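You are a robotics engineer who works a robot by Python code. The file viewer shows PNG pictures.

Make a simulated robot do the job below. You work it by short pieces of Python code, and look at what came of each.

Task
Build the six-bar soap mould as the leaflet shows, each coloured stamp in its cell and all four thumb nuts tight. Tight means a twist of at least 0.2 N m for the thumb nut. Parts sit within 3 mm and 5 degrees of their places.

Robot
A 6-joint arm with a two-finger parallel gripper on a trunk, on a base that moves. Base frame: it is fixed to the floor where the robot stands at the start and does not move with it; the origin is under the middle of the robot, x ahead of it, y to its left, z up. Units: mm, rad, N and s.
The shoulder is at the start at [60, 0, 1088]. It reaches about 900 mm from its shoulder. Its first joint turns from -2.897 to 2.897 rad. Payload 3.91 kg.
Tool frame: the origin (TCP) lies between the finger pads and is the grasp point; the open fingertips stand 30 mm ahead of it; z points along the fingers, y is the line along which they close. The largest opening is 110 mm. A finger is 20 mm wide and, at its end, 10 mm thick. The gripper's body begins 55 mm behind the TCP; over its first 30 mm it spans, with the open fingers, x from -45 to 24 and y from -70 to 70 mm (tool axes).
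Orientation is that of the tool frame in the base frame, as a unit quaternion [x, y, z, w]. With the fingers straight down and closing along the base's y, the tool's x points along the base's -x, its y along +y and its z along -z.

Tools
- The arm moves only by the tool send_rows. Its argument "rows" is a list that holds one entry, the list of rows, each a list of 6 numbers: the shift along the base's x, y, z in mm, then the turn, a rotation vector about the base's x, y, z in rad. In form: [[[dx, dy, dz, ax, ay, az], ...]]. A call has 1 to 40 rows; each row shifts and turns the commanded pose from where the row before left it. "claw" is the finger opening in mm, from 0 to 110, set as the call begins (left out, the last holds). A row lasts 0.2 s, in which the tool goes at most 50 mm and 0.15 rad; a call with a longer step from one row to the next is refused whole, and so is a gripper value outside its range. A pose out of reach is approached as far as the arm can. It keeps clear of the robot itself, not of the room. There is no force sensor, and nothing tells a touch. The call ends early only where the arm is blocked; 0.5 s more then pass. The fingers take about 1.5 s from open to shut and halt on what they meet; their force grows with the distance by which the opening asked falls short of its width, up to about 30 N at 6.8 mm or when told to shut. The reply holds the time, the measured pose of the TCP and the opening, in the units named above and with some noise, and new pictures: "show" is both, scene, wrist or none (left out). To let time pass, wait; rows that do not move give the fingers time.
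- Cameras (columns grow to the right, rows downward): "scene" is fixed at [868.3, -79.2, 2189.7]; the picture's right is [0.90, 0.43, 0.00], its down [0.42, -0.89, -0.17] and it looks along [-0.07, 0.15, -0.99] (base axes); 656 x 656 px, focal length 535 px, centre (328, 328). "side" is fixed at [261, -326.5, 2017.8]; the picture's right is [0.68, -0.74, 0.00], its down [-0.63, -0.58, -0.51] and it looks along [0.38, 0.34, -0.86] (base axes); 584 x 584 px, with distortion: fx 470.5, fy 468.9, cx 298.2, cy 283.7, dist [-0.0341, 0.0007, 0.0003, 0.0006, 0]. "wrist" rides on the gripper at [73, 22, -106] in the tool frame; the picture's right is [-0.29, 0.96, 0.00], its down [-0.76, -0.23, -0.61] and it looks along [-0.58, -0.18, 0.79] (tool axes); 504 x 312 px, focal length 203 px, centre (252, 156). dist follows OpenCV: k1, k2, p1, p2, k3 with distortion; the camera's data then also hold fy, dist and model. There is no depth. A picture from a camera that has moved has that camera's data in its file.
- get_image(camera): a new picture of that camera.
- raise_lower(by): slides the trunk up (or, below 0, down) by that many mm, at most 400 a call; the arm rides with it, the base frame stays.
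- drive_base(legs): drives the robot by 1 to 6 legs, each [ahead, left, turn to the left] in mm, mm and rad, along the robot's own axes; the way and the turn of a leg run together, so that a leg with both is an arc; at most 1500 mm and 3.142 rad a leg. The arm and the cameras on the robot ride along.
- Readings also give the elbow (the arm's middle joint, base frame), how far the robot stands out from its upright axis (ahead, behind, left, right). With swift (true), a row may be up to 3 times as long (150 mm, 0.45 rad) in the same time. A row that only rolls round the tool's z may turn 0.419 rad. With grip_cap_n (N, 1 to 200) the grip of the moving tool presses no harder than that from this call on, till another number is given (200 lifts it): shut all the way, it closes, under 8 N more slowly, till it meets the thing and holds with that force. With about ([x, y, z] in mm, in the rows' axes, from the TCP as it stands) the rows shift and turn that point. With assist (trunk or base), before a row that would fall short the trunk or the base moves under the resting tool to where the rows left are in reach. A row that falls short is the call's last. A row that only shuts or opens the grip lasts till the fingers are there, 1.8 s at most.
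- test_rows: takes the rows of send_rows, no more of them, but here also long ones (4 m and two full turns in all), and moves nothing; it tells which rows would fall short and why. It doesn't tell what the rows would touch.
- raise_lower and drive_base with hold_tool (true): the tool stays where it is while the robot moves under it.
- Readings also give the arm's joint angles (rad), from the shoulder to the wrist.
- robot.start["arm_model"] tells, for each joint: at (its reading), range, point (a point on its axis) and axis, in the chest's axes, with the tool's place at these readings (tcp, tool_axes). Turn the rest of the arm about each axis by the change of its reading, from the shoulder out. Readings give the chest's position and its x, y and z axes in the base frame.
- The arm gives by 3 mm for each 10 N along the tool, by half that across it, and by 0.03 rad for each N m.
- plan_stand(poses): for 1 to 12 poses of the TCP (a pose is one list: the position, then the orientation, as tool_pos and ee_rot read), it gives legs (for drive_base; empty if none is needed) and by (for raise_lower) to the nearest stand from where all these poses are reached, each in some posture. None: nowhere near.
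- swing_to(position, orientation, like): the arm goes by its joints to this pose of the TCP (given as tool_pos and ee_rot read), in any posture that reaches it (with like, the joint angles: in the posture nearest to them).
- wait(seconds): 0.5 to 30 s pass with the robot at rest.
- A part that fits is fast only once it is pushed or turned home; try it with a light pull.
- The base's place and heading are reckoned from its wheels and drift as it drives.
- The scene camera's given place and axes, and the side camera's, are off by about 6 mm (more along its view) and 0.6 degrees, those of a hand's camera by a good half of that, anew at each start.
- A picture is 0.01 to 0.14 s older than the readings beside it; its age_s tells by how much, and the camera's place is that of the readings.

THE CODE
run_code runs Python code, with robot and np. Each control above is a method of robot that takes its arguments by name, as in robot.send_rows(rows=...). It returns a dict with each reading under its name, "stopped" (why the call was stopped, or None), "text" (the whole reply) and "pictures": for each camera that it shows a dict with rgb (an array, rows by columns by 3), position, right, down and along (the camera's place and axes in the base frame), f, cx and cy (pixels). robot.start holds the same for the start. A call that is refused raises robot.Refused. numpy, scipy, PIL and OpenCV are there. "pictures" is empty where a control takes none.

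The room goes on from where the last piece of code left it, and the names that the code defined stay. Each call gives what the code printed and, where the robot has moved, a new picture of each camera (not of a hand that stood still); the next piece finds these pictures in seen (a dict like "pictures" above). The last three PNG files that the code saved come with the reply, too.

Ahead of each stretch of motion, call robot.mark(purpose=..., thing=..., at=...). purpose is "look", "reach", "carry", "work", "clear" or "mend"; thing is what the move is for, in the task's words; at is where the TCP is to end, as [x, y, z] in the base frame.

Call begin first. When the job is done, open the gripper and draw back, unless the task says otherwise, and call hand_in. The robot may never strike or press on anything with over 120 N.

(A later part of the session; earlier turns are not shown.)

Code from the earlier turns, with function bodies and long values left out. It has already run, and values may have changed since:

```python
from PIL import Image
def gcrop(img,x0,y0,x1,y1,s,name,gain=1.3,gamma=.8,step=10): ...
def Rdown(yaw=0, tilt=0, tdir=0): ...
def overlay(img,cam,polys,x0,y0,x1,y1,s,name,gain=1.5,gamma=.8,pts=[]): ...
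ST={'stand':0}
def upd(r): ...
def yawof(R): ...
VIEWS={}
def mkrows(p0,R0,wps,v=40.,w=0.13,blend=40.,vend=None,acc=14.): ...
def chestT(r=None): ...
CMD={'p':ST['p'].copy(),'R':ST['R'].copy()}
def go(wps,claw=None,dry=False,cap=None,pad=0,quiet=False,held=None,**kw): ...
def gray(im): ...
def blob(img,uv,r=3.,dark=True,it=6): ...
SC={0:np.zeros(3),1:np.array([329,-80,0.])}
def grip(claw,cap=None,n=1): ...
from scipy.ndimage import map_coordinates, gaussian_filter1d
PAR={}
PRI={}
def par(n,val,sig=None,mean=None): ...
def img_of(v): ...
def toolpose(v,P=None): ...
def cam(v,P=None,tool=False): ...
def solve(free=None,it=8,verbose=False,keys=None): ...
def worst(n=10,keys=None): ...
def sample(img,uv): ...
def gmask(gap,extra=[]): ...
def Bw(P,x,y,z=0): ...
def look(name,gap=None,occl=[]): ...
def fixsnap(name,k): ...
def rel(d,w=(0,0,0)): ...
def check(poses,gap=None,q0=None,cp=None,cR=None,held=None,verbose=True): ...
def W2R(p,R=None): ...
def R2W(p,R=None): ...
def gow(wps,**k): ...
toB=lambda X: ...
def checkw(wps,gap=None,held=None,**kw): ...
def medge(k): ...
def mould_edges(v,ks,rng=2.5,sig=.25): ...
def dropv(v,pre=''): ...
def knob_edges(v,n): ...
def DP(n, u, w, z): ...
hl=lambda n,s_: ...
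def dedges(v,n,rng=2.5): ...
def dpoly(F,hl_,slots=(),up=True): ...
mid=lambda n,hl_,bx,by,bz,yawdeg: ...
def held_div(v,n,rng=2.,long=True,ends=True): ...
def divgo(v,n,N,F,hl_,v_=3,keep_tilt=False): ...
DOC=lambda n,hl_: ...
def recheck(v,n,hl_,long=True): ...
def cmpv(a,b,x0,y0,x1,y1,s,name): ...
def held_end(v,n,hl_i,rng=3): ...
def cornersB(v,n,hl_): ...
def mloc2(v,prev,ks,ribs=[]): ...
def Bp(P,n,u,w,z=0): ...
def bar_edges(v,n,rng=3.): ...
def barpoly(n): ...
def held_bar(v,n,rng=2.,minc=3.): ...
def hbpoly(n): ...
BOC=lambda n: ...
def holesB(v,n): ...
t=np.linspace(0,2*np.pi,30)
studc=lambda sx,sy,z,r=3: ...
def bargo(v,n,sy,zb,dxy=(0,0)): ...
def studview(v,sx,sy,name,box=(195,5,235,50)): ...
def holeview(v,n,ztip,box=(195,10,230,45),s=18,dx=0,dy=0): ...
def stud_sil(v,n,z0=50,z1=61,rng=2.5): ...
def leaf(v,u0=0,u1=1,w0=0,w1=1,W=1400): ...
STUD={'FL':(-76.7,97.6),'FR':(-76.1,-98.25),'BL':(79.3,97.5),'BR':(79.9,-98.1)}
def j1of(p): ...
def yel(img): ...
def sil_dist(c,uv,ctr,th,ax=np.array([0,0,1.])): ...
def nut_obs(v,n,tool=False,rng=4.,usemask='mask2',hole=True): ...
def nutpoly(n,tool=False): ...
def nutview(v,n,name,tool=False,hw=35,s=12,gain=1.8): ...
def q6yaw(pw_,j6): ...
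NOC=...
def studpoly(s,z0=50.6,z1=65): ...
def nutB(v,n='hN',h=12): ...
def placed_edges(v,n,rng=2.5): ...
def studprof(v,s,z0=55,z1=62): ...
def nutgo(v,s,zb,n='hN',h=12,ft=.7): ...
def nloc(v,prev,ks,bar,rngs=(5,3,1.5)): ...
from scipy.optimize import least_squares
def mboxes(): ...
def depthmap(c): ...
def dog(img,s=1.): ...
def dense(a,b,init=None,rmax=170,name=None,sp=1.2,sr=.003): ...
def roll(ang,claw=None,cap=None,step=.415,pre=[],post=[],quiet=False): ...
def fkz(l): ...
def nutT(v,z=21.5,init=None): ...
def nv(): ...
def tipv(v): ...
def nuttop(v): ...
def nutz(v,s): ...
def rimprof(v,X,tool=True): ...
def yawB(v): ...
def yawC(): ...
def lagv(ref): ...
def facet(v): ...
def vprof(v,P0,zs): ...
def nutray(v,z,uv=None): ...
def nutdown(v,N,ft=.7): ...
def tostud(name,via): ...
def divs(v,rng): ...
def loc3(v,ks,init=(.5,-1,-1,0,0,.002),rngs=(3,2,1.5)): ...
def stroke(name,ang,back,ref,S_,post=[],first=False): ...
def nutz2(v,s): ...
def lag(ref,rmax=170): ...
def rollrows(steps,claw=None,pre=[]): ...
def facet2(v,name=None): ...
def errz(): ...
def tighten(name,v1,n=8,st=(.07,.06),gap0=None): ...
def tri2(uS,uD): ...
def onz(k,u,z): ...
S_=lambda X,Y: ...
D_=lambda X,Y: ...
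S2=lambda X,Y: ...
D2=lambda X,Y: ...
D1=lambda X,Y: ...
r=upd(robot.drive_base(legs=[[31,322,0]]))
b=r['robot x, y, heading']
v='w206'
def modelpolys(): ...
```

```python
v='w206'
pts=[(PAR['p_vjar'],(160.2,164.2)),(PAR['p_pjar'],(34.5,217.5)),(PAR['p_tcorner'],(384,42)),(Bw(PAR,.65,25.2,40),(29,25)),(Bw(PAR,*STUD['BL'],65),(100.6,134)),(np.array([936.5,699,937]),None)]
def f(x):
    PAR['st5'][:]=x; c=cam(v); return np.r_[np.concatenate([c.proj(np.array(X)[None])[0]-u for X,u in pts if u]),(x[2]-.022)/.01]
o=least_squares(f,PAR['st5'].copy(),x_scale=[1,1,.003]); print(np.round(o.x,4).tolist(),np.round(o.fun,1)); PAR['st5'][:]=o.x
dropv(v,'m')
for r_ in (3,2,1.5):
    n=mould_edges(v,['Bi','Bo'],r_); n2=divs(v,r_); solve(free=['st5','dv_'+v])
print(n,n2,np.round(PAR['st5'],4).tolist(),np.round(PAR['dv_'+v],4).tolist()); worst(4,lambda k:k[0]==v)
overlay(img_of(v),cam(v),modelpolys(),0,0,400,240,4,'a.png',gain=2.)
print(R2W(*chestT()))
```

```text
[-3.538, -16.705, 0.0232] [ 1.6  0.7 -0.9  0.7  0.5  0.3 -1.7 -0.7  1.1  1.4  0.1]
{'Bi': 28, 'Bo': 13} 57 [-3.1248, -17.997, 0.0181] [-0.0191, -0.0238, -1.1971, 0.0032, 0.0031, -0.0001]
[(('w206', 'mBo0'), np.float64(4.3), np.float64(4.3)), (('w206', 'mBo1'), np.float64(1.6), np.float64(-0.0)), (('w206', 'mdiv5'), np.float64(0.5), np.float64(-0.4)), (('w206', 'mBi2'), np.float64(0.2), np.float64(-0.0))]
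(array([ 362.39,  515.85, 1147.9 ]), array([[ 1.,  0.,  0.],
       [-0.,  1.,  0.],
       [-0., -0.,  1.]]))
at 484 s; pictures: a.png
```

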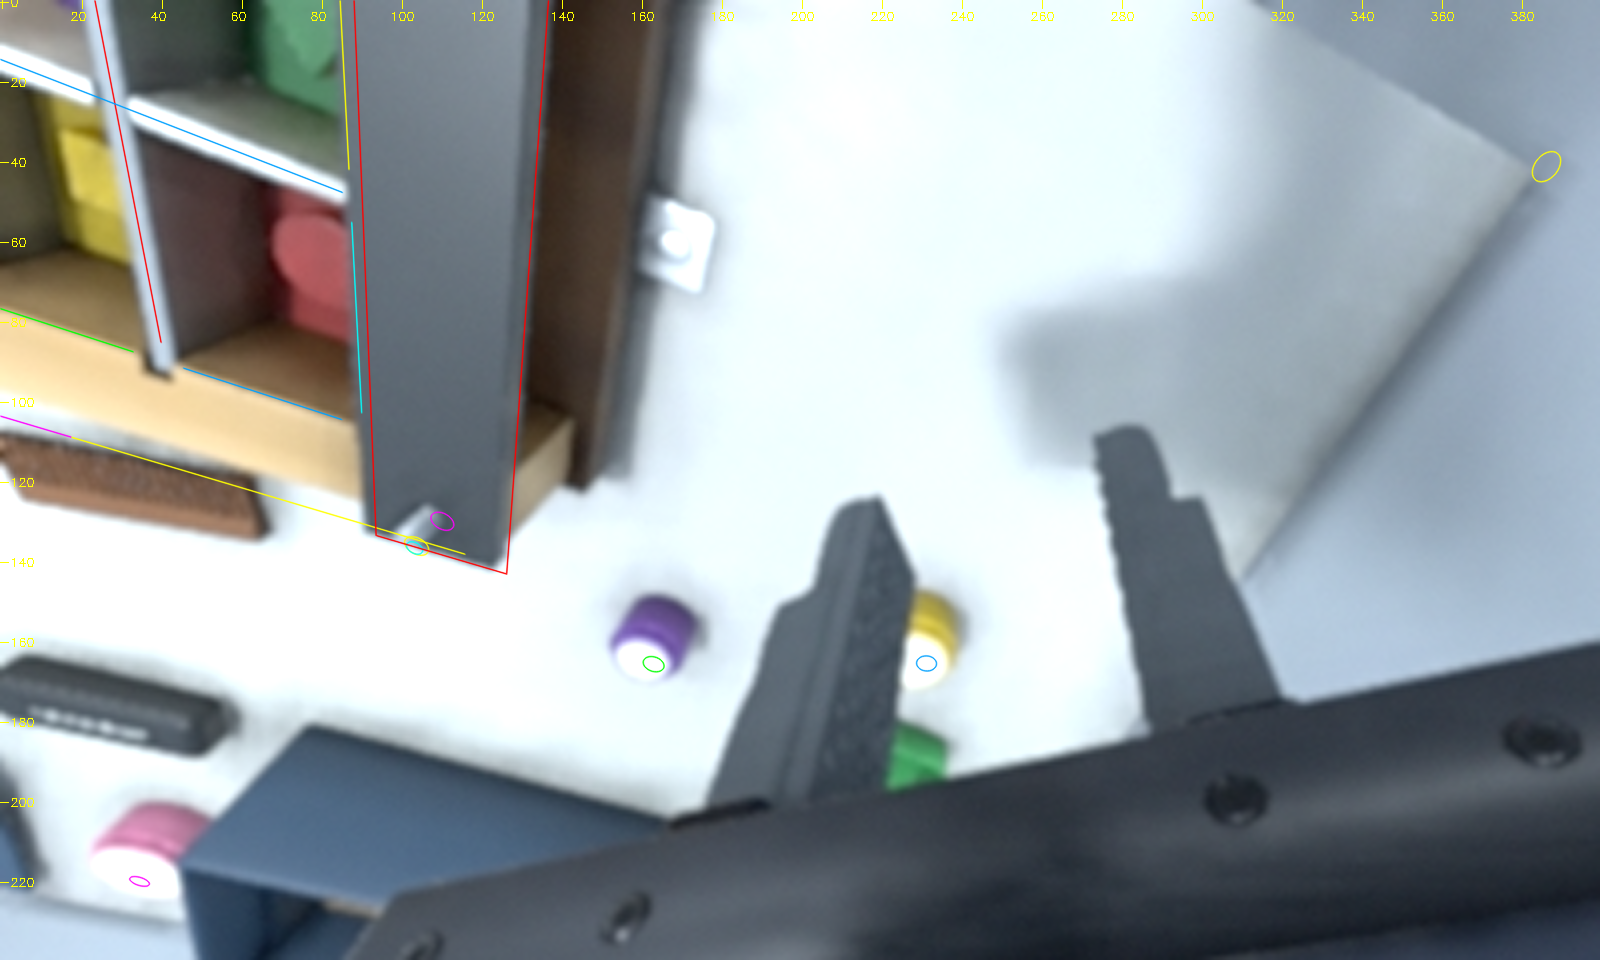

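```python
dropv('w206','m'); PAR['st5'][:]=[-3.5,-16.9,.0225]; PAR['dv_w206'][:]=0
def j1of(p):
    cp,cR=chestT(); s=cp+cR@[60,0,0]; return -(np.arctan2(p[1]-s[1],p[0]-s[0])-np.arctan2(cR[1,0],cR[0,0]))
def q6yaw(pw_,j6):
    cp,cR=chestT(); return np.degrees(-j1of(W2R(pw_))-j6+np.arctan2(cR[1,0],cR[0,0])+PAR['st%d'%ST['stand']][2])
N4=np.array([1059.6,773.5,873.3])
R4=Rdown(95)
wps=[(np.array([900,735,1020.]),Rdown(85)),(np.array([N4[0]-6,N4[1]-4,1000.]),R4),(np.array([N4[0]-2,N4[1]-2,935.]),R4)]
m,qs=checkw(wps,gap=38,blend=35,v=46,w=.145); print(np.round(m,0)); print(np.round(qs[::3],2))
wps2=wps+[(N4+[0,0,21.3],R4)]
m,qs=checkw(wps2,gap=38,blend=35,v=46,w=.145)
rows,poses=mkrows(CMD['p'],CMD['R'],[W2R(p,R) for p,R in wps2],blend=35,v=46,w=.145); print(len(rows)); print(robot.test_rows(rows=[rows])['text'])
```

```text
n 15 ikerr 0.0 arm-leaf 421 grip-leaf 436 back 30 left 25 zmin 904.3 
 q min [-0.69  0.28  0.    0.28  0.    0.76 -1.28] 
 q max [-0.38  1.45  0.    2.1   0.    1.45 -0.05] end [-0.38  1.45  0.    0.28  0.    1.41 -1.28]
[[   0.  470.  479.  452.   90. 1006.]
 [   0.  470.  474.  423.   87. 1004.]
 [   0.  470.  470.  380.   85. 1002.]
 [   0.  470.  461.  334.   82.  999.]
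 [   0.  470.  446.  288.   75.  996.]
 [   0.  470.  438.  244.   69.  993.]
 [   0.  470.  436.  205.   64.  990.]
 [   0.  470.  443.  163.   56.  986.]
 [   0.  461.  454.  120.   47.  980.]
 [   0.  446.  467.   77.   37.  975.]
 [   0.  432.  481.   44.   29.  964.]
 [   0.  425.  487.   32.   26.  941.]
 [   0.  423.  489.   31.   26.  923.]
 [   0.  422.  491.   30.   25.  912.]
 [   0.  421.  492.   30.   25.  904.]]
[[-0.69  0.28  0.    2.1   0.    0.76 -0.05]
 [-0.54  0.51  0.    1.79  0.    0.84 -0.53]
 [-0.44  0.79  0.    1.33  0.    1.02 -1.01]
 [-0.39  1.15  0.    0.68  0.    1.31 -1.22]
 [-0.38  1.41  0.    0.3   0.    1.43 -1.28]]
n 16 ikerr 0.0 arm-leaf 416 grip-leaf 436 back 28 left 23 zmin 863.9 
 q min [-0.69  0.28  0.    0.22  0.    0.76 -1.28] 
 q max [-0.38  1.53  0.    2.1   0.    1.45 -0.05] end [-0.38  1.53  0.    0.22  0.    1.38 -1.28]
16
every row is in reach
at 484 s; pictures: scene, wrist, side
```

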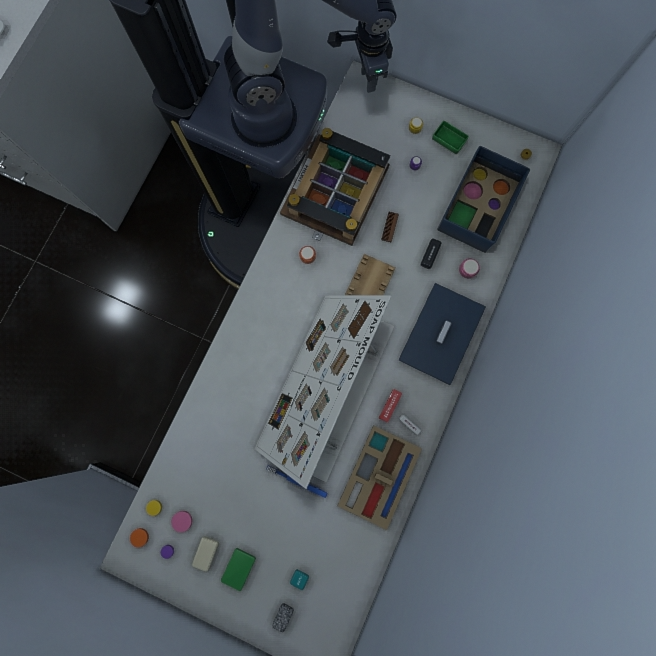

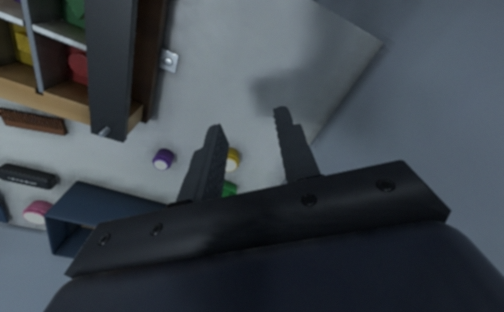

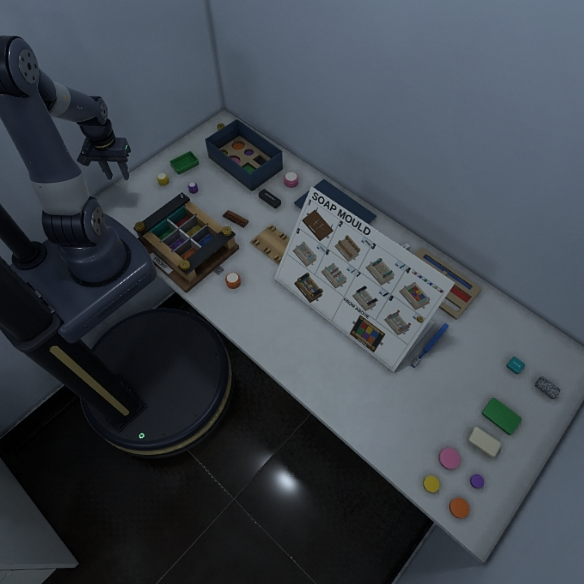

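```python
robot.mark(purpose='reach',thing='fourth thumb nut',at=[float(x) for x in W2R(wps[-1][0])])
gow(wps,blend=35,v=38,w=.13)
v=nv(); look(v); c=cam(v); print(v,c.proj(N4[None]),toolpose(v)[0])
P_=[[np.array(x,float) for x in ((1074.2,695.2,937),(936.5,699,937))],[np.array(x,float) for x in ((900,844,861),(1138.7,845,861),(1141,700,861))],[N4+[13*np.cos(x),13*np.sin(x),0] for x in t]]
overlay(img_of(v),c,P_,0,0,504,240,3,'a.png',gain=1.6)
```

```text
t 488.3 pos [1065.5, 772.0, 933.9] yaw 93.65 z-axis [-0.0128, 0.001, -0.9999] gap 37.7 stopped None q [-0.377, 1.45, 0.0, 0.276, 0.007, 1.428, -1.278] base [362.7, 534.8, -0.022] chest z 1148.1
  err [-1.13 -0.62 -1.1 ] [0.001, 0.0128, -0.0011]
w207 [[245.87 112.49]] [1056.52  772.08  933.9 ]
at 488 s; pictures: scene, wrist, side, a.png
```

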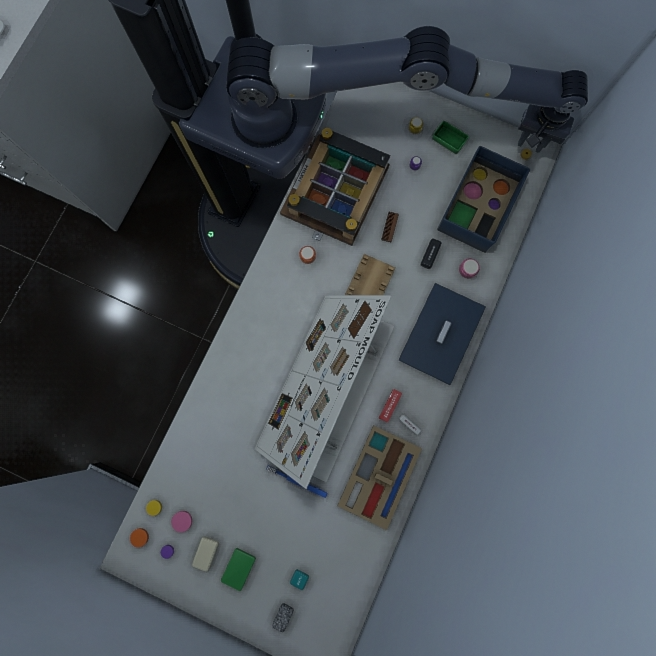

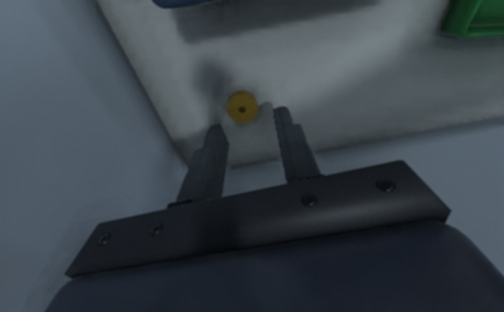

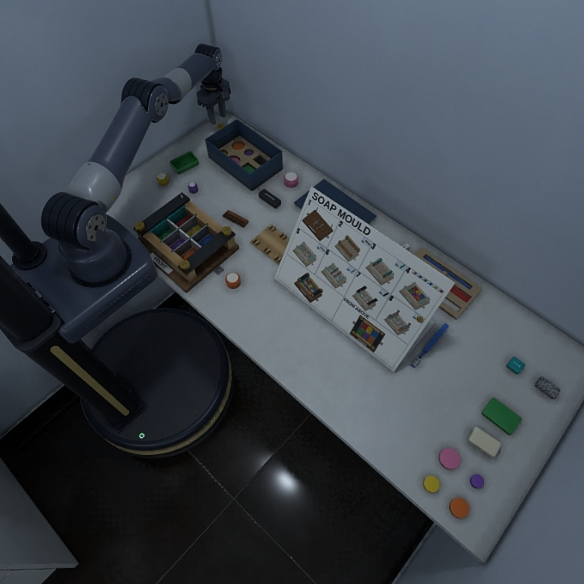

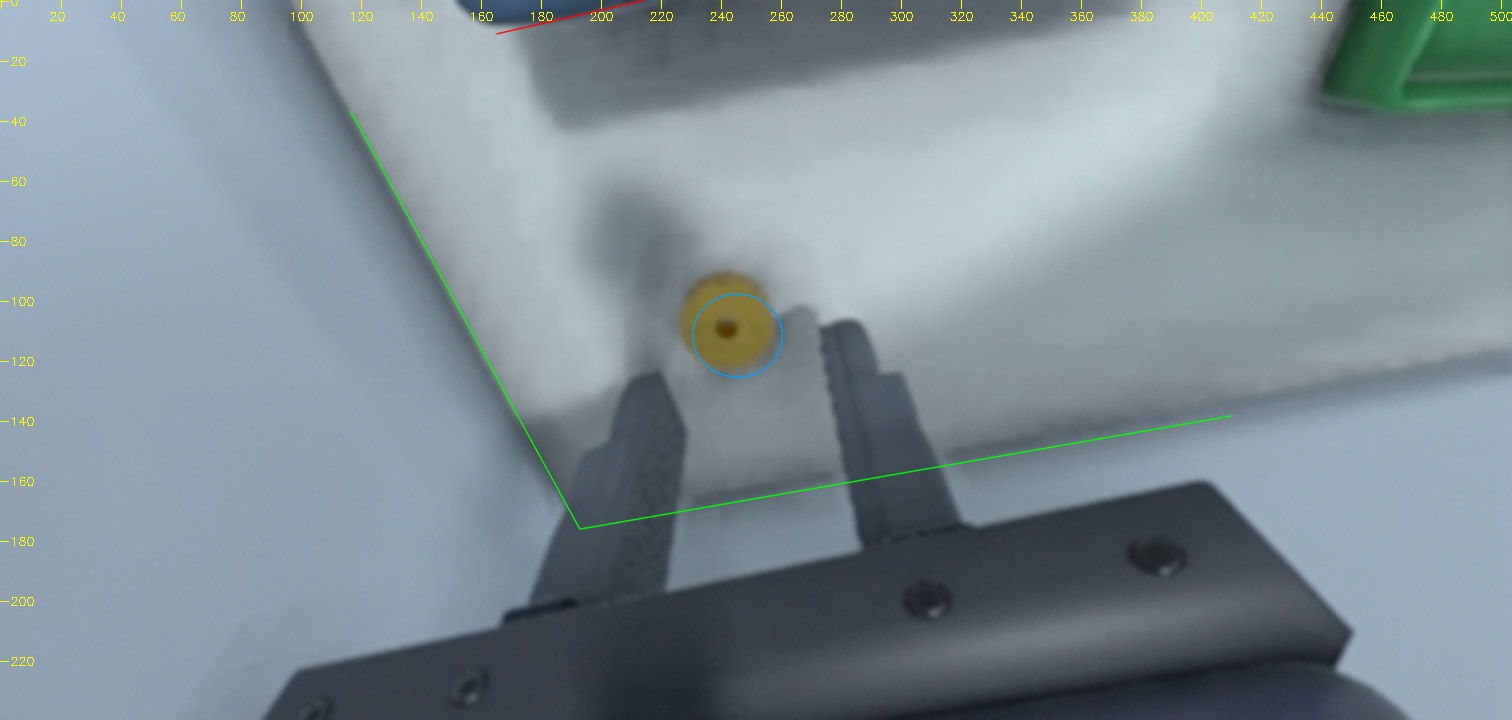

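```python
def nutfit(v,N,free_z=True):
    c=cam(v); img=img_of(v); m=gmask(VIEWS[v]['gap']); x=np.array(N,float); d=(c.p-x)[:2]; d/=np.linalg.norm(d); e=np.array([-d[1],d[0]])
    u=blob(img,c.proj(x[None])[0],5.); ray=c.ray(u[None])[0]; X=lambda z:c.p+ray*(z-c.p[2])/ray[2]; z=x[2]
    for rng in (3.,1.5,1.):
        C=X(z); pts=[]; rr=np.arange(13-rng-1.5,13+rng+1.5,.05)
        for a in np.radians(np.arange(-88,89,4.)):
            w=-d*np.cos(a)+e*np.sin(a); U=c.proj(np.array([np.r_[C[:2]+w*q,C[2]] for q in rr])); ue=U[len(U)//2]
            if m[int(ue[1]),int(ue[0])]: continue
            pr=sample(img,U); pr=pr[:,0]+pr[:,1]-2*pr[:,2]; g=-gaussian_filter1d(pr,8,order=1); i=np.argmax(np.where(abs(rr-13)<=rng,g,-9)); pts.append(U[i])
        pts=np.array(pts); o=least_squares(lambda y:np.r_[sil_dist(c,pts,y,0)-13.1],X(z),loss='soft_l1',f_scale=.2); z=o.x[2]
    return X(z),o.x,len(pts)
print(nutfit('w187',[600.3,-238.3,873.3])); print(nutfit('w188',[600.3,-238.3,873.3]))
N=nutray('w207',873.3,np.array([242.3,110.])); print(N); print(nutfit('w207',N))
```

```text
(array([ 600.36, -237.95,  872.5 ]), array([ 600.75, -238.79,  872.5 ]), 45)
(array([ 600.55, -239.36,  876.36]), array([ 600.63, -240.41,  876.36]), 35)
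[1062.15  770.49  873.3 ]
(array([1062.34,  771.14,  871.84]), array([1061.9 ,  770.76,  871.84]), 45)
at 488 s; pictures: none, as the robot has not moved
```

```python
N=np.array([1062.0,770.7,873.0]); p,R=nutdown('w207',N,ft=.8)
rows,poses=mkrows(CMD['p'],CMD['R'],[(p,R)],v=20); print(robot.test_rows(rows=[rows])['text']); m,qs=check([R2W(p,R)],cp=R2W(*chestT())[0],cR=R2W(*chestT())[1])
if 'every row' in robot.test_rows(rows=[rows])['text']:
    robot.mark(purpose='reach',thing='fourth thumb nut',at=[float(x) for x in p])
    go([(p,R)],claw=35,v=20)
    v=nv(); look(v); u,X=nutT(v,21.3); print(v,u,X, toolpose(v)[0])
    gcrop(img_of(v),210,95,290,165,10,'a.png',gain=1.8)
```

```text
[1062.   770.7  873. ] move [  5.5   -1.51 -39.6 ] [-0.0009, -0.0099, -0.0]
every row is in reach
n 1 ikerr 0.0 arm-leaf 414 grip-leaf 498 back 25 left 26 zmin 864.4 
 q min [-0.38  1.52  0.    0.24 -0.    1.37 -1.28] 
 q max [-0.38  1.52  0.    0.24 -0.    1.37 -1.28] end [-0.38  1.52  0.    0.24 -0.    1.37 -1.28]
t 489.5 pos [1071.8, 770.8, 895.9] yaw 93.65 z-axis [-0.0071, 0.0012, -1.0] gap 34.7 stopped None q [-0.372, 1.541, 0.0, 0.201, 0.005, 1.405, -1.283] base [362.7, 534.8, -0.022] chest z 1148.1
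  err [-0.33 -0.32  0.5 ] [0.0024, 0.0169, -0.0011]
w208 [250.71 133.15] [ 0.62  0.84 21.3 ] [1062.92  770.3   895.24]
at 489 s; pictures: scene, wrist, side, a.png
```

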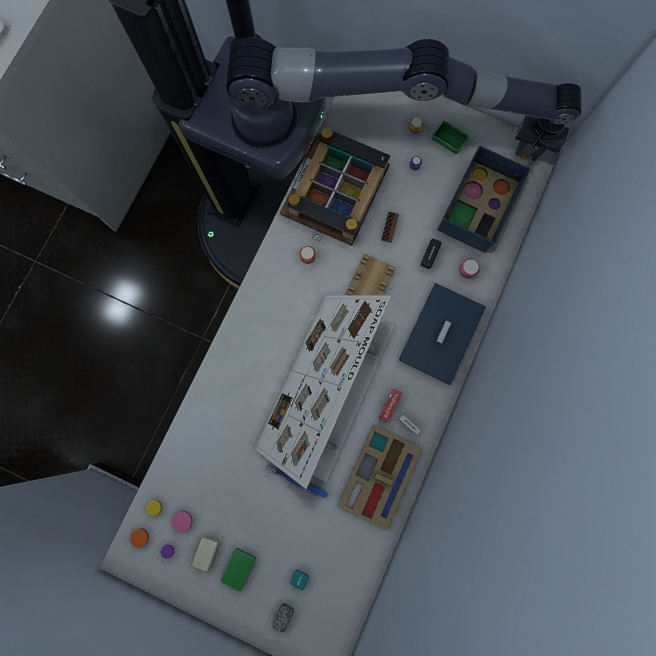

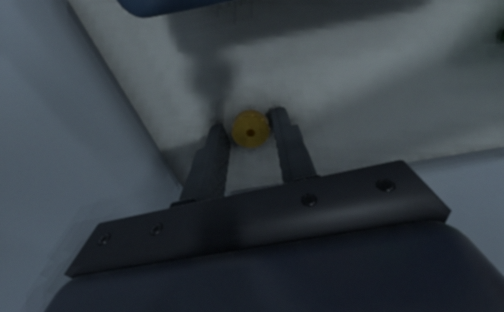

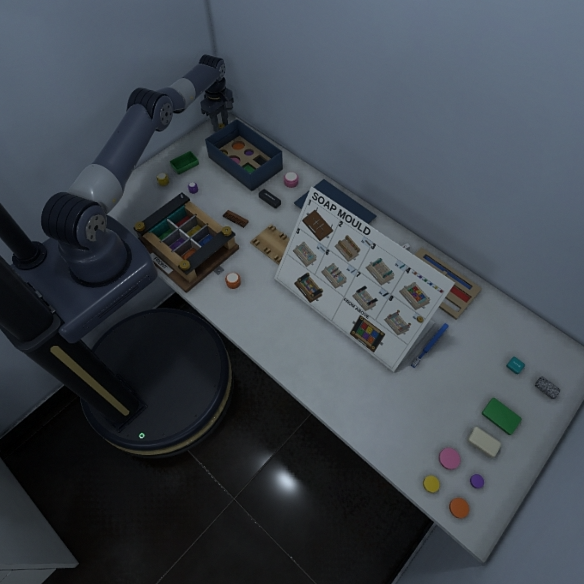

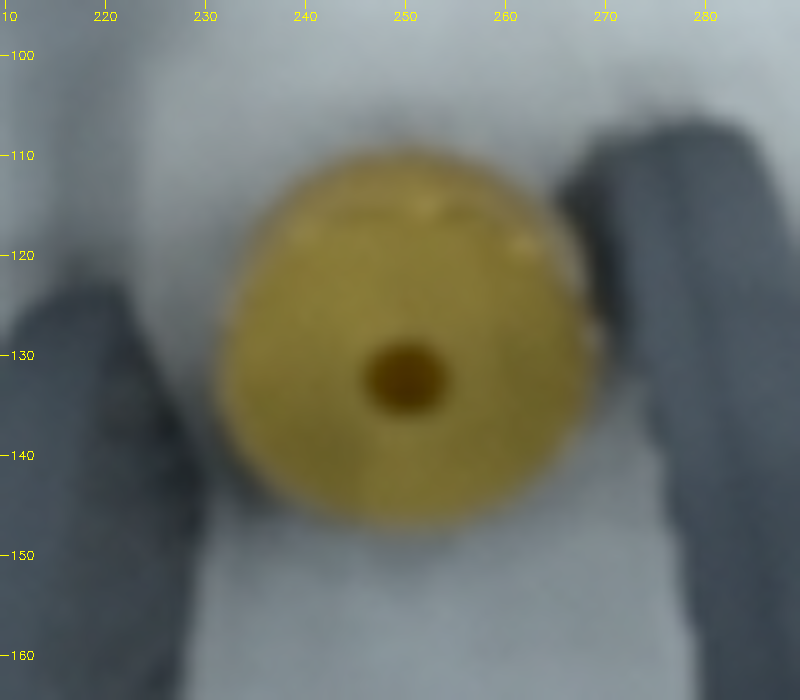

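```python
grip(0,cap=200)
v=nv(); look(v); u,X=nutT(v,22.); print(v,u,X); par('hN',X)
s=Bw(PAR,*STUD['BL'],65); ys=q6yaw(s,-2.88); print(s,ys); pw,Rw=R2W(CMD['p'],CMD['R']); Rs_=Rdown(ys); tp=s-Rs_@(PAR['hN']*[1,1,0]+[0,0,68.5])
wps=[(pw+[-3,-1,45],Rw),(np.array([1030,760,1005.]),Rdown(100)),(np.array([900,690,1018.]),Rdown(130)),(tp,Rs_)]
m,qs=checkw(wps,blend=35,v=42,w=.14); print(tp)
rows,poses=mkrows(CMD['p'],CMD['R'],[W2R(p,R) for p,R in wps],blend=35,v=42,w=.14); print(len(rows)); print(robot.test_rows(rows=[rows])['text']); print(np.c_[np.round([R2W(p) for p,R in poses],0),np.round(m[:,3:5])])
```

```text
t 490.0 pos [1071.9, 771.0, 895.9] yaw 93.65 z-axis [-0.0071, 0.0012, -1.0] gap 25.6 stopped None q [-0.372, 1.546, 0.0, 0.188, 0.005, 1.41, -1.283] base [362.7, 534.8, -0.022] chest z 1148.1
w209 [249.8  133.06] [ 0.47  0.12 22.  ]
[728.8  566.3  944.09] 174.19059342905177
n 16 ikerr 0.0 arm-leaf 349 grip-leaf 319 back 25 left 27 zmin 878.3 
 q min [-0.38  0.4   0.    0.26 -0.    0.7  -2.88] 
 q max [-0.16  1.49  0.    2.04  0.    1.38 -1.28] end [-0.16  0.4   0.    2.04  0.    0.7  -2.88]
[ 728.34  566.47 1012.59]
16
every row is in reach
[[1062.  770.  909.   25.   27.]
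 [1059.  769.  937.   29.   28.]
 [1044.  764.  975.   43.   32.]
 [1017.  753. 1003.   69.   43.]
 [ 994.  741. 1009.   90.   54.]
 [ 960.  722. 1012.  124.   72.]
 [ 925.  704. 1015.  160.   89.]
 [ 891.  683. 1017.  192.  106.]
 [ 864.  664. 1017.  209.  121.]
 [ 833.  642. 1016.  231.  142.]
 [ 802.  620. 1015.  255.  163.]
 [ 776.  601. 1014.  276.  182.]
 [ 756.  586. 1013.  294.  198.]
 [ 742.  576. 1013.  306.  209.]
 [ 734.  571. 1013.  313.  215.]
 [ 728.  566. 1013.  319.  219.]]
at 490 s; pictures: scene, wrist, side
```

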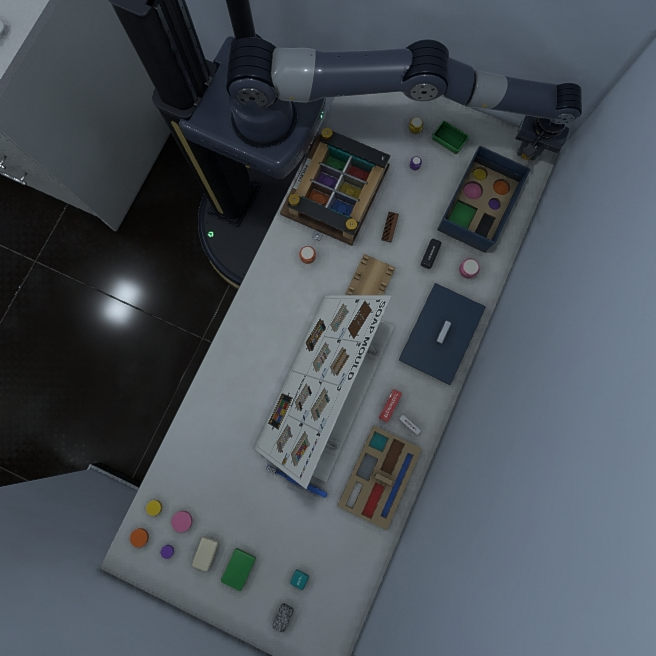

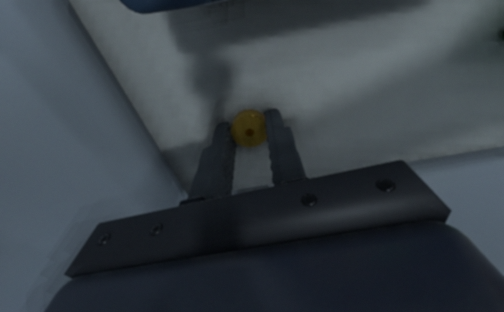

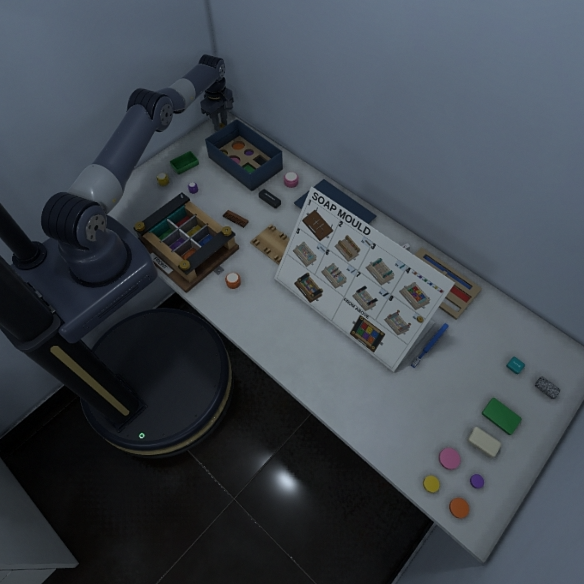

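```python
robot.mark(purpose='carry',thing='fourth thumb nut',at=[float(x) for x in W2R(tp)])
gow(wps,blend=35,v=42,w=.14)
v=nv(); look(v,occl=[NOC]); print(v); u,X=nutT(v,22.); print(u,X)
overlay(img_of(v),cam(v),modelpolys(),0,0,504,230,3,'a.png',gain=1.8)
```

```text
t 494.2 pos [732.2, 576.1, 1012.6] yaw 172.89 z-axis [-0.0086, -0.0095, -0.9999] gap 25.6 stopped None q [-0.168, 0.41, 0.0, 2.028, -0.014, 0.71, -2.859] base [362.7, 534.8, -0.022] chest z 1147.3
  err [-0.64  1.05  0.01] [-0.0095, 0.0086, -0.0002]
w210
[249.52 132.63] [ 0.87  0.04 22.  ]
at 494 s; pictures: scene, wrist, side, a.png
```

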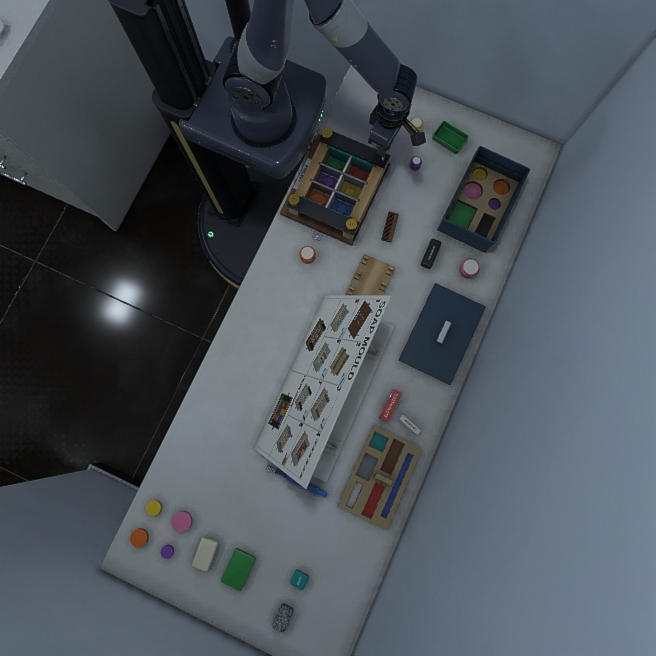

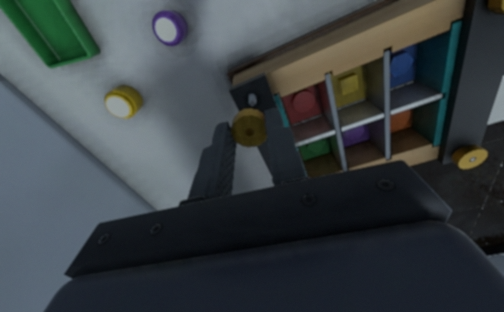

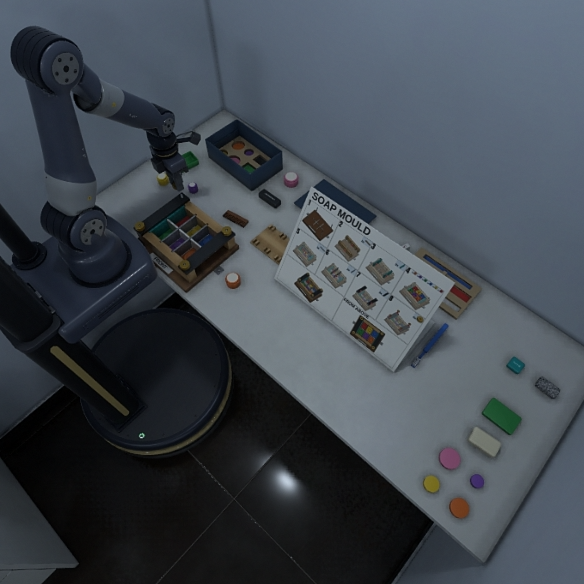

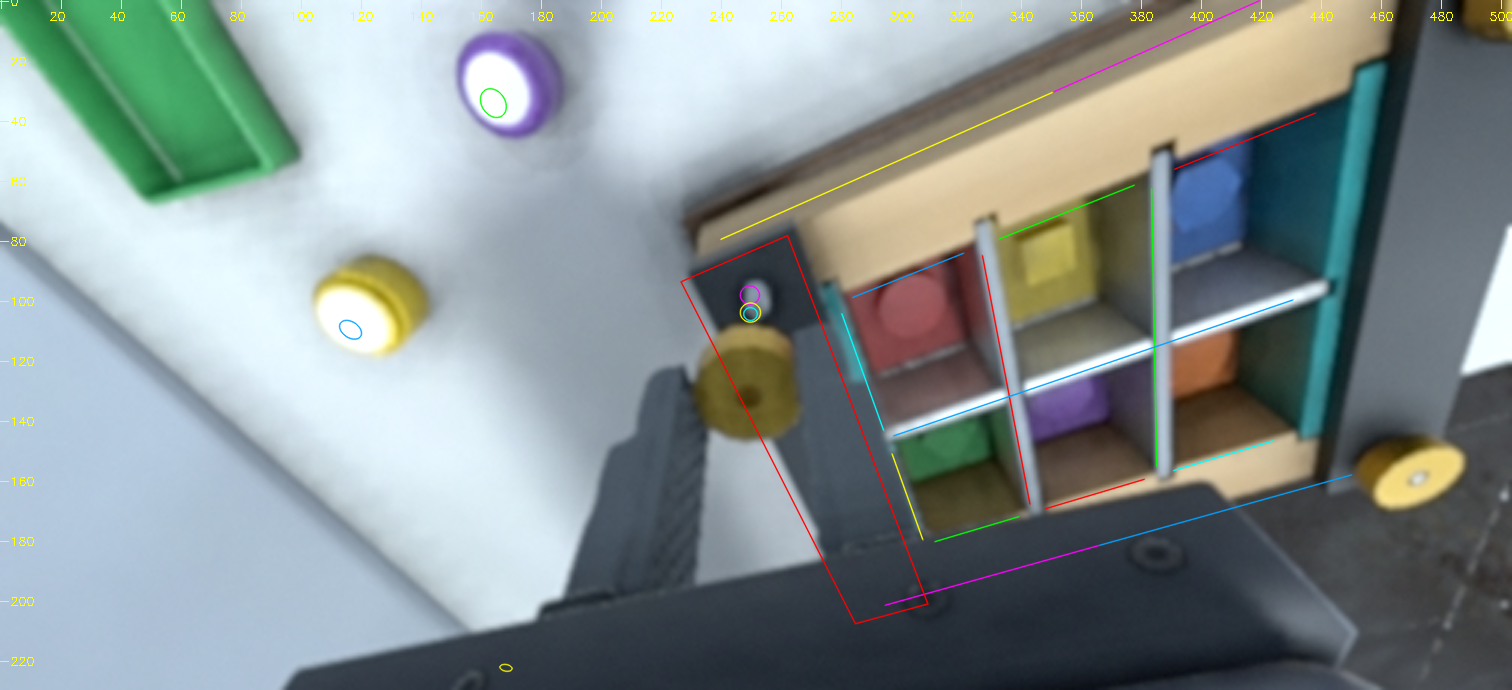

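```python
v='w210'; par('hN',X); dropv(v,'m'); PAR['dv_'+v][:]=[0,0,-1,0,0,0]; PAR['st5'][:2]+=[-1.5,2.]
for r_ in (3,2,1.5):
    n=mould_edges(v,['Bi','Fi'],r_); n2=divs(v,r_); solve(free=['st5','dv_'+v])
print(n,n2,np.round(PAR['st5'],4).tolist(),np.round(PAR['dv_'+v],4).tolist()); worst(5,lambda k:k[0]==v)
overlay(img_of(v),cam(v),modelpolys(),0,0,504,230,3,'a.png',gain=1.8)
c=cam(v); S=studprof(v,np.array(STUD['BL']),54,61)
a=overlay(img_of(v),c,studpoly(STUD['BL']),232,80,272,120,20,None,gain=2.); b=gcrop(img_of(v),232,80,272,120,20,None,gain=2.); Image.fromarray(np.hstack([a,b])).save('b.png')
pt,Rt=toolpose(v); print(nutfit(v,pt+Rt@X), pt+Rt@X)
```

```text
{'Bi': 55, 'Fi': 14} 108 [-7.0527, -15.1913, 0.0204] [-0.041, -0.0076, -2.0842, 0.0016, -0.002, -0.0001]
[(('w210', 'mdiv4'), np.float64(1.1), np.float64(-1.1)), (('w210', 'mFi0'), np.float64(0.9), np.float64(0.9)), (('w210', 'mdiv5'), np.float64(0.8), np.float64(-0.8)), (('w210', 'mdiv6'), np.float64(0.8), np.float64(-0.8)), (('w210', 'mBi1'), np.float64(0.6), np.float64(0.6))]
edges -5.900000000000004 1.2999999999999705 centre [78.44 95.37] e [0.38 0.93]
(array([725.81, 568.24, 989.69]), array([725.81, 568.24, 989.69]), 17) [725.07 568.54 988.35]
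at 494 s; pictures: a.png, b.png
```

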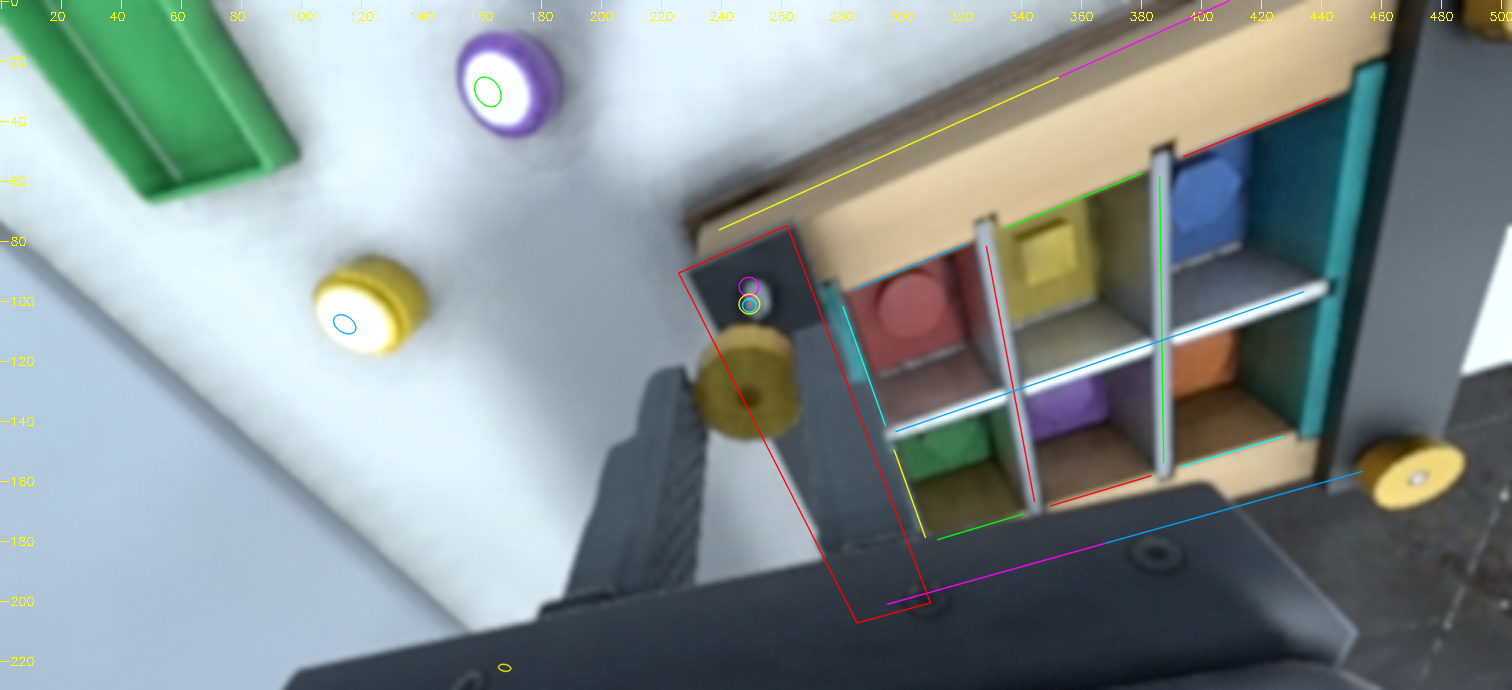

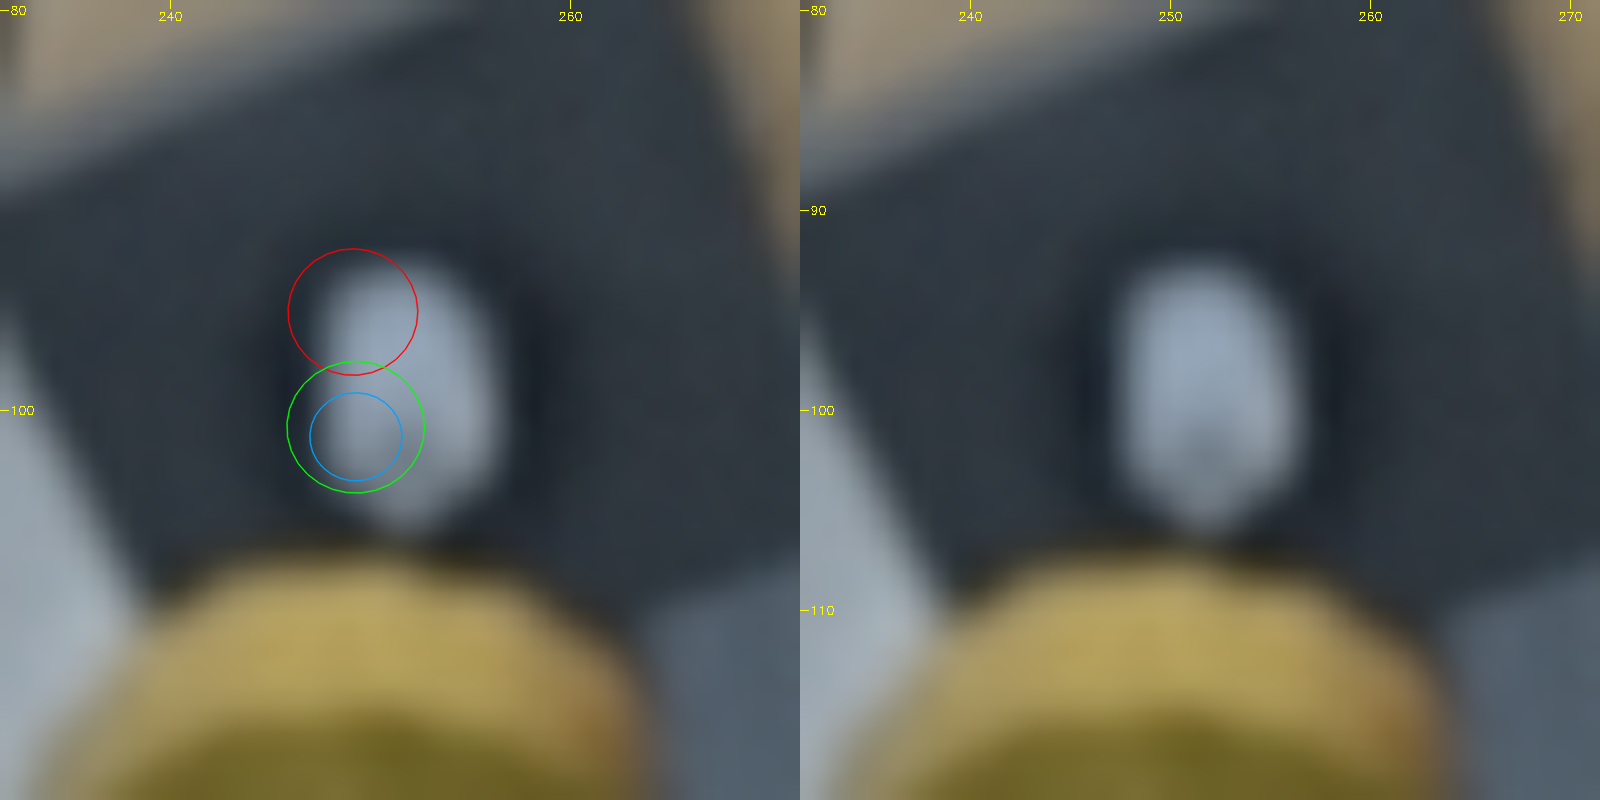

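```python
v='w210'; print(PRI['dv_'+v]); PRI['dv_'+v][0][2]=-.9; PRI['dv_'+v][1][2]=.15; PAR['dv_'+v][2]=-.9
for r_ in (2,1.5):
    n=mould_edges(v,['Bi','Fi'],r_); n2=divs(v,r_); solve(free=['st5','dv_'+v])
print(n,n2,np.round(PAR['st5'],4).tolist(),np.round(PAR['dv_'+v],4).tolist()); worst(5,lambda k:k[0]==v)
c=cam(v)
def silc(s):
    U=np.vstack([c.proj(np.array(q)) for q in studpoly(s)]); return (U.min(0)+U.max(0))/2
g=gray(img_of(v)); 
col=sample(img_of(v),np.c_[np.full(200,252.4),np.linspace(89,109,200)]).mean(1); yy=np.linspace(89,109,200); gg=gaussian_filter1d(col,3,order=1); y0=yy[np.argmax(gg[:100])]; y1=yy[100+np.argmin(gg[100:])]
row=np.mean([sample(img_of(v),np.c_[np.linspace(243,262,190),np.full(190,y)]).mean(1) for y in (98,99,100,101,102)],0); xx=np.linspace(243,262,190); gg=gaussian_filter1d(row,3,order=1); x0=xx[np.argmax(gg)]; x1=xx[np.argmin(gg)]
print(x0,x1,y0,y1)
S=least_squares(lambda s:silc(s)-[(x0+x1)/2,(y0+y1)/2-.25],np.array(STUD['BL'])).x; print(S)
a=overlay(img_of(v),c,studpoly(S),232,80,272,120,20,None,gain=2.); b=gcrop(img_of(v),232,80,272,120,20,None,gain=2.); Image.fromarray(np.hstack([a,b])).save('b.png')
overlay(img_of(v),cam(v),modelpolys()+barpoly('barR')[:1]+[[Bw(PAR,STUD['FR'][0]+13*np.cos(x),STUD['FR'][1]+13*np.sin(x),65) for x in t]],100,0,504,230,4,'a.png',gain=1.8)
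print(toB(PAR['barL'][:3]) , PAR['barL'],PAR['bard'])
```

```text
(array([0., 0., 0., 0., 0., 0.]), array([0.6, 0.6, 0.6, 0. , 0. , 0. ]))
{'Bi': 55, 'Fi': 16} 103 [-6.7334, -14.9267, 0.02] [-0.0391, -0.0061, -1.0927, 0.0031, -0.003, -0.0001]
[(('w210', 'mdiv4'), np.float64(1.4), np.float64(-1.4)), (('w210', 'mFi1'), np.float64(1.3), np.float64(1.3)), (('w210', 'mdiv6'), np.float64(1.1), np.float64(-1.0)), (('w210', 'mdiv5'), np.float64(1.0), np.float64(-1.0)), (('w210', 'mBi1'), np.float64(0.6), np.float64(0.6))]
248.12698412698413 256.87301587301585 93.82412060301507 105.98492462311557
[77.42 96.07]
[ 0.4 97.7 50.6] [649.9  565.78 929.69   0.01] [91.3  17.65  7.  ]
at 494 s; pictures: b.png, a.png
```

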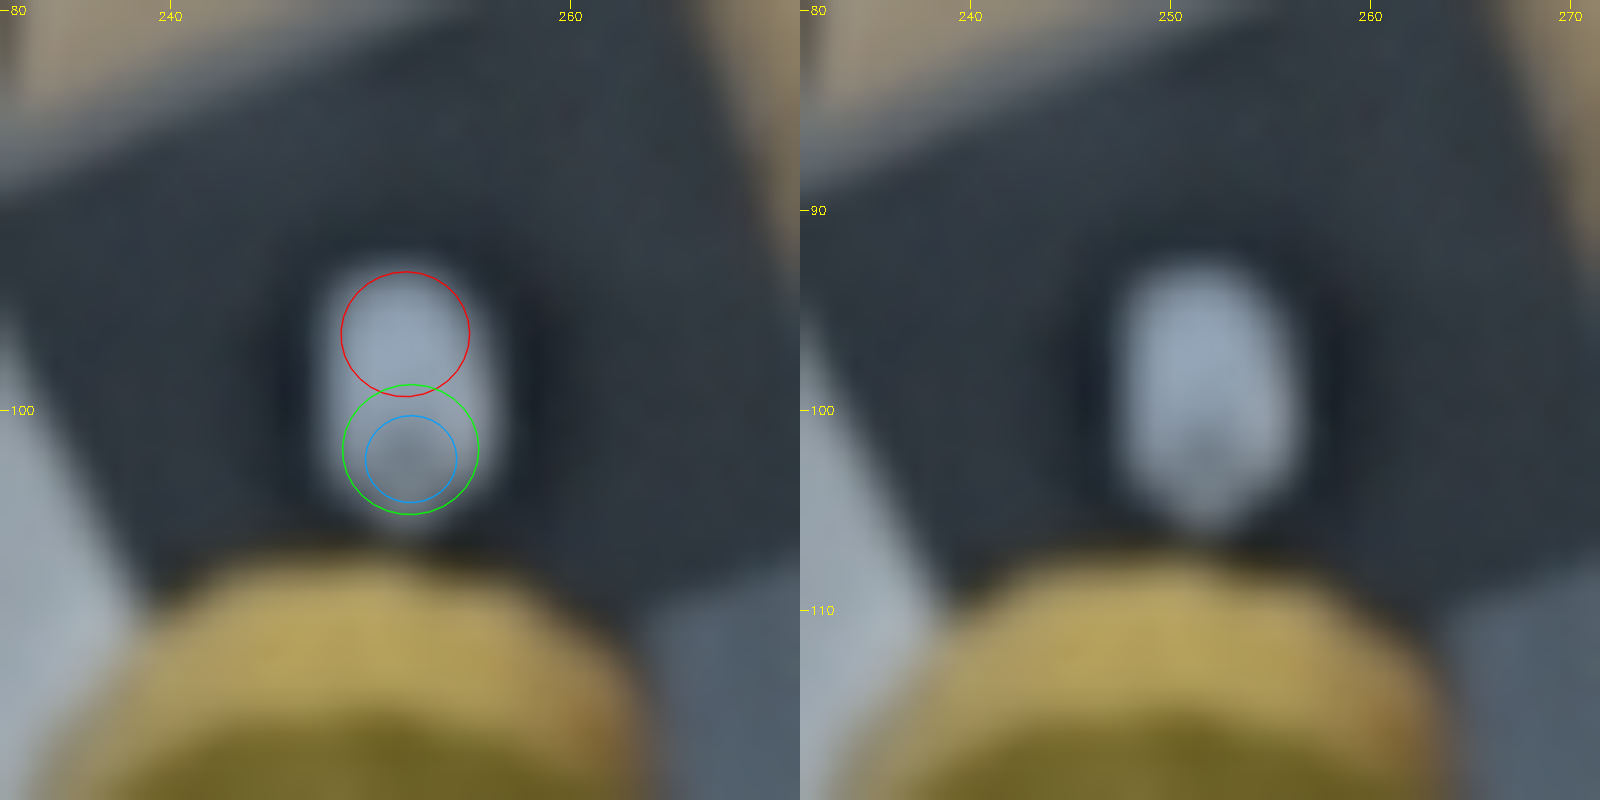

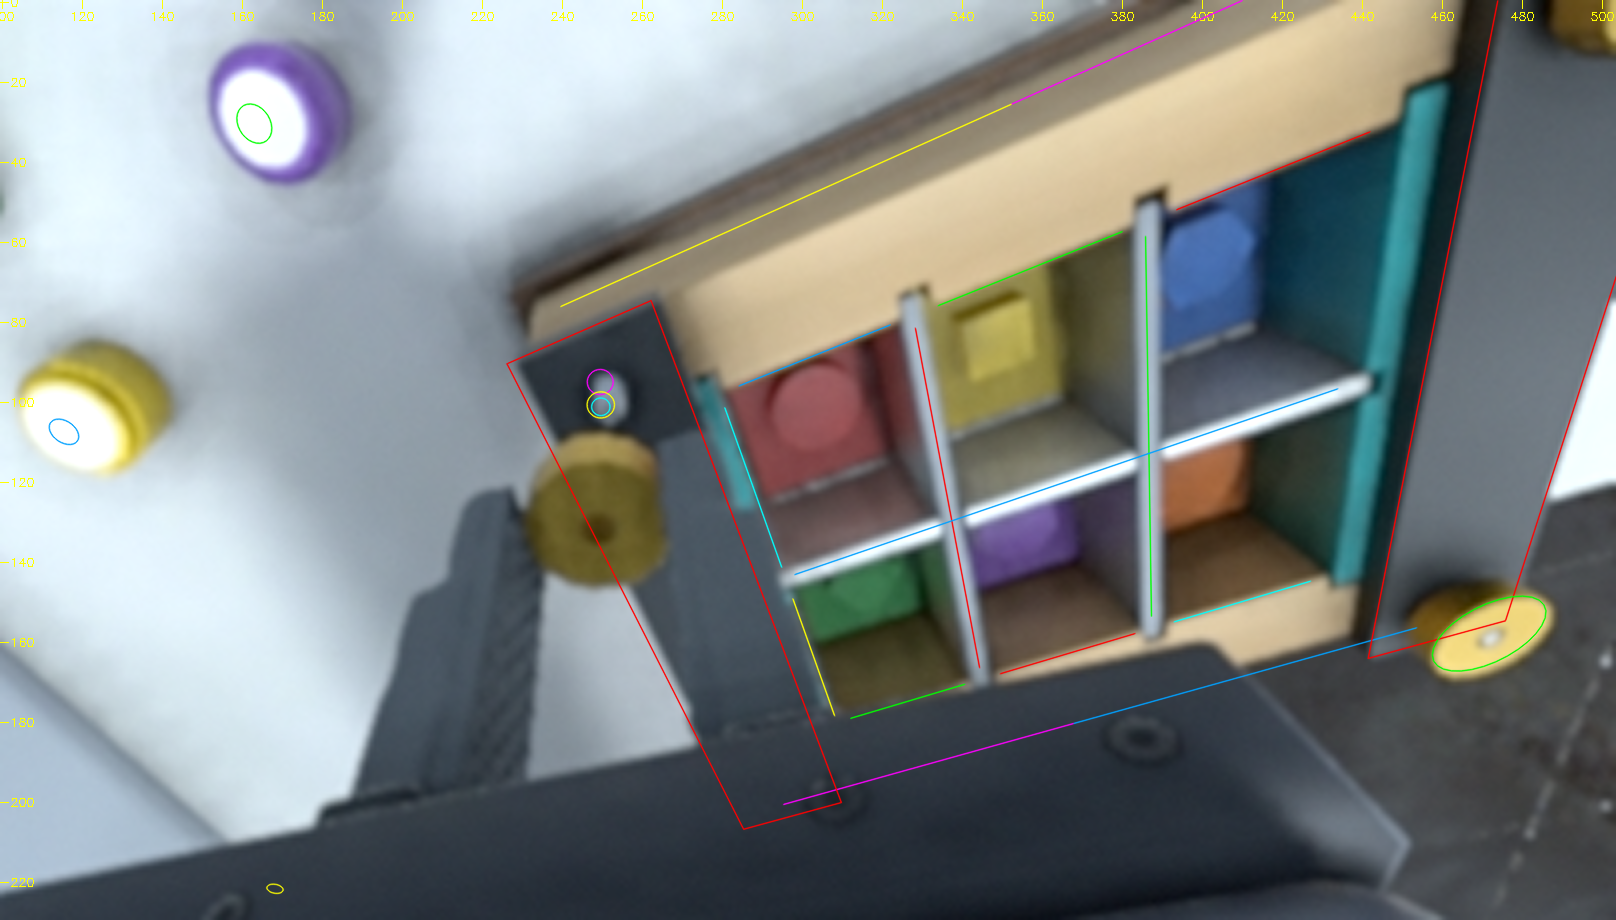

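```python
Image.fromarray(np.hstack([gcrop(img_of(x),224,100,276,156,8,None,gain=2.2) for x in ('w189','w190','w208','w209','w210')])).save('c.png')
```

```text
at 494 s; pictures: none, as the robot has not moved
```

```python
Image.fromarray(np.hstack([gcrop(img_of(x),224,100,276,156,7,None,gain=2.2) for x in ('w189','w190','w208','w209','w210')])).save('c.png')
```

```text
at 494 s; pictures: c.png
```

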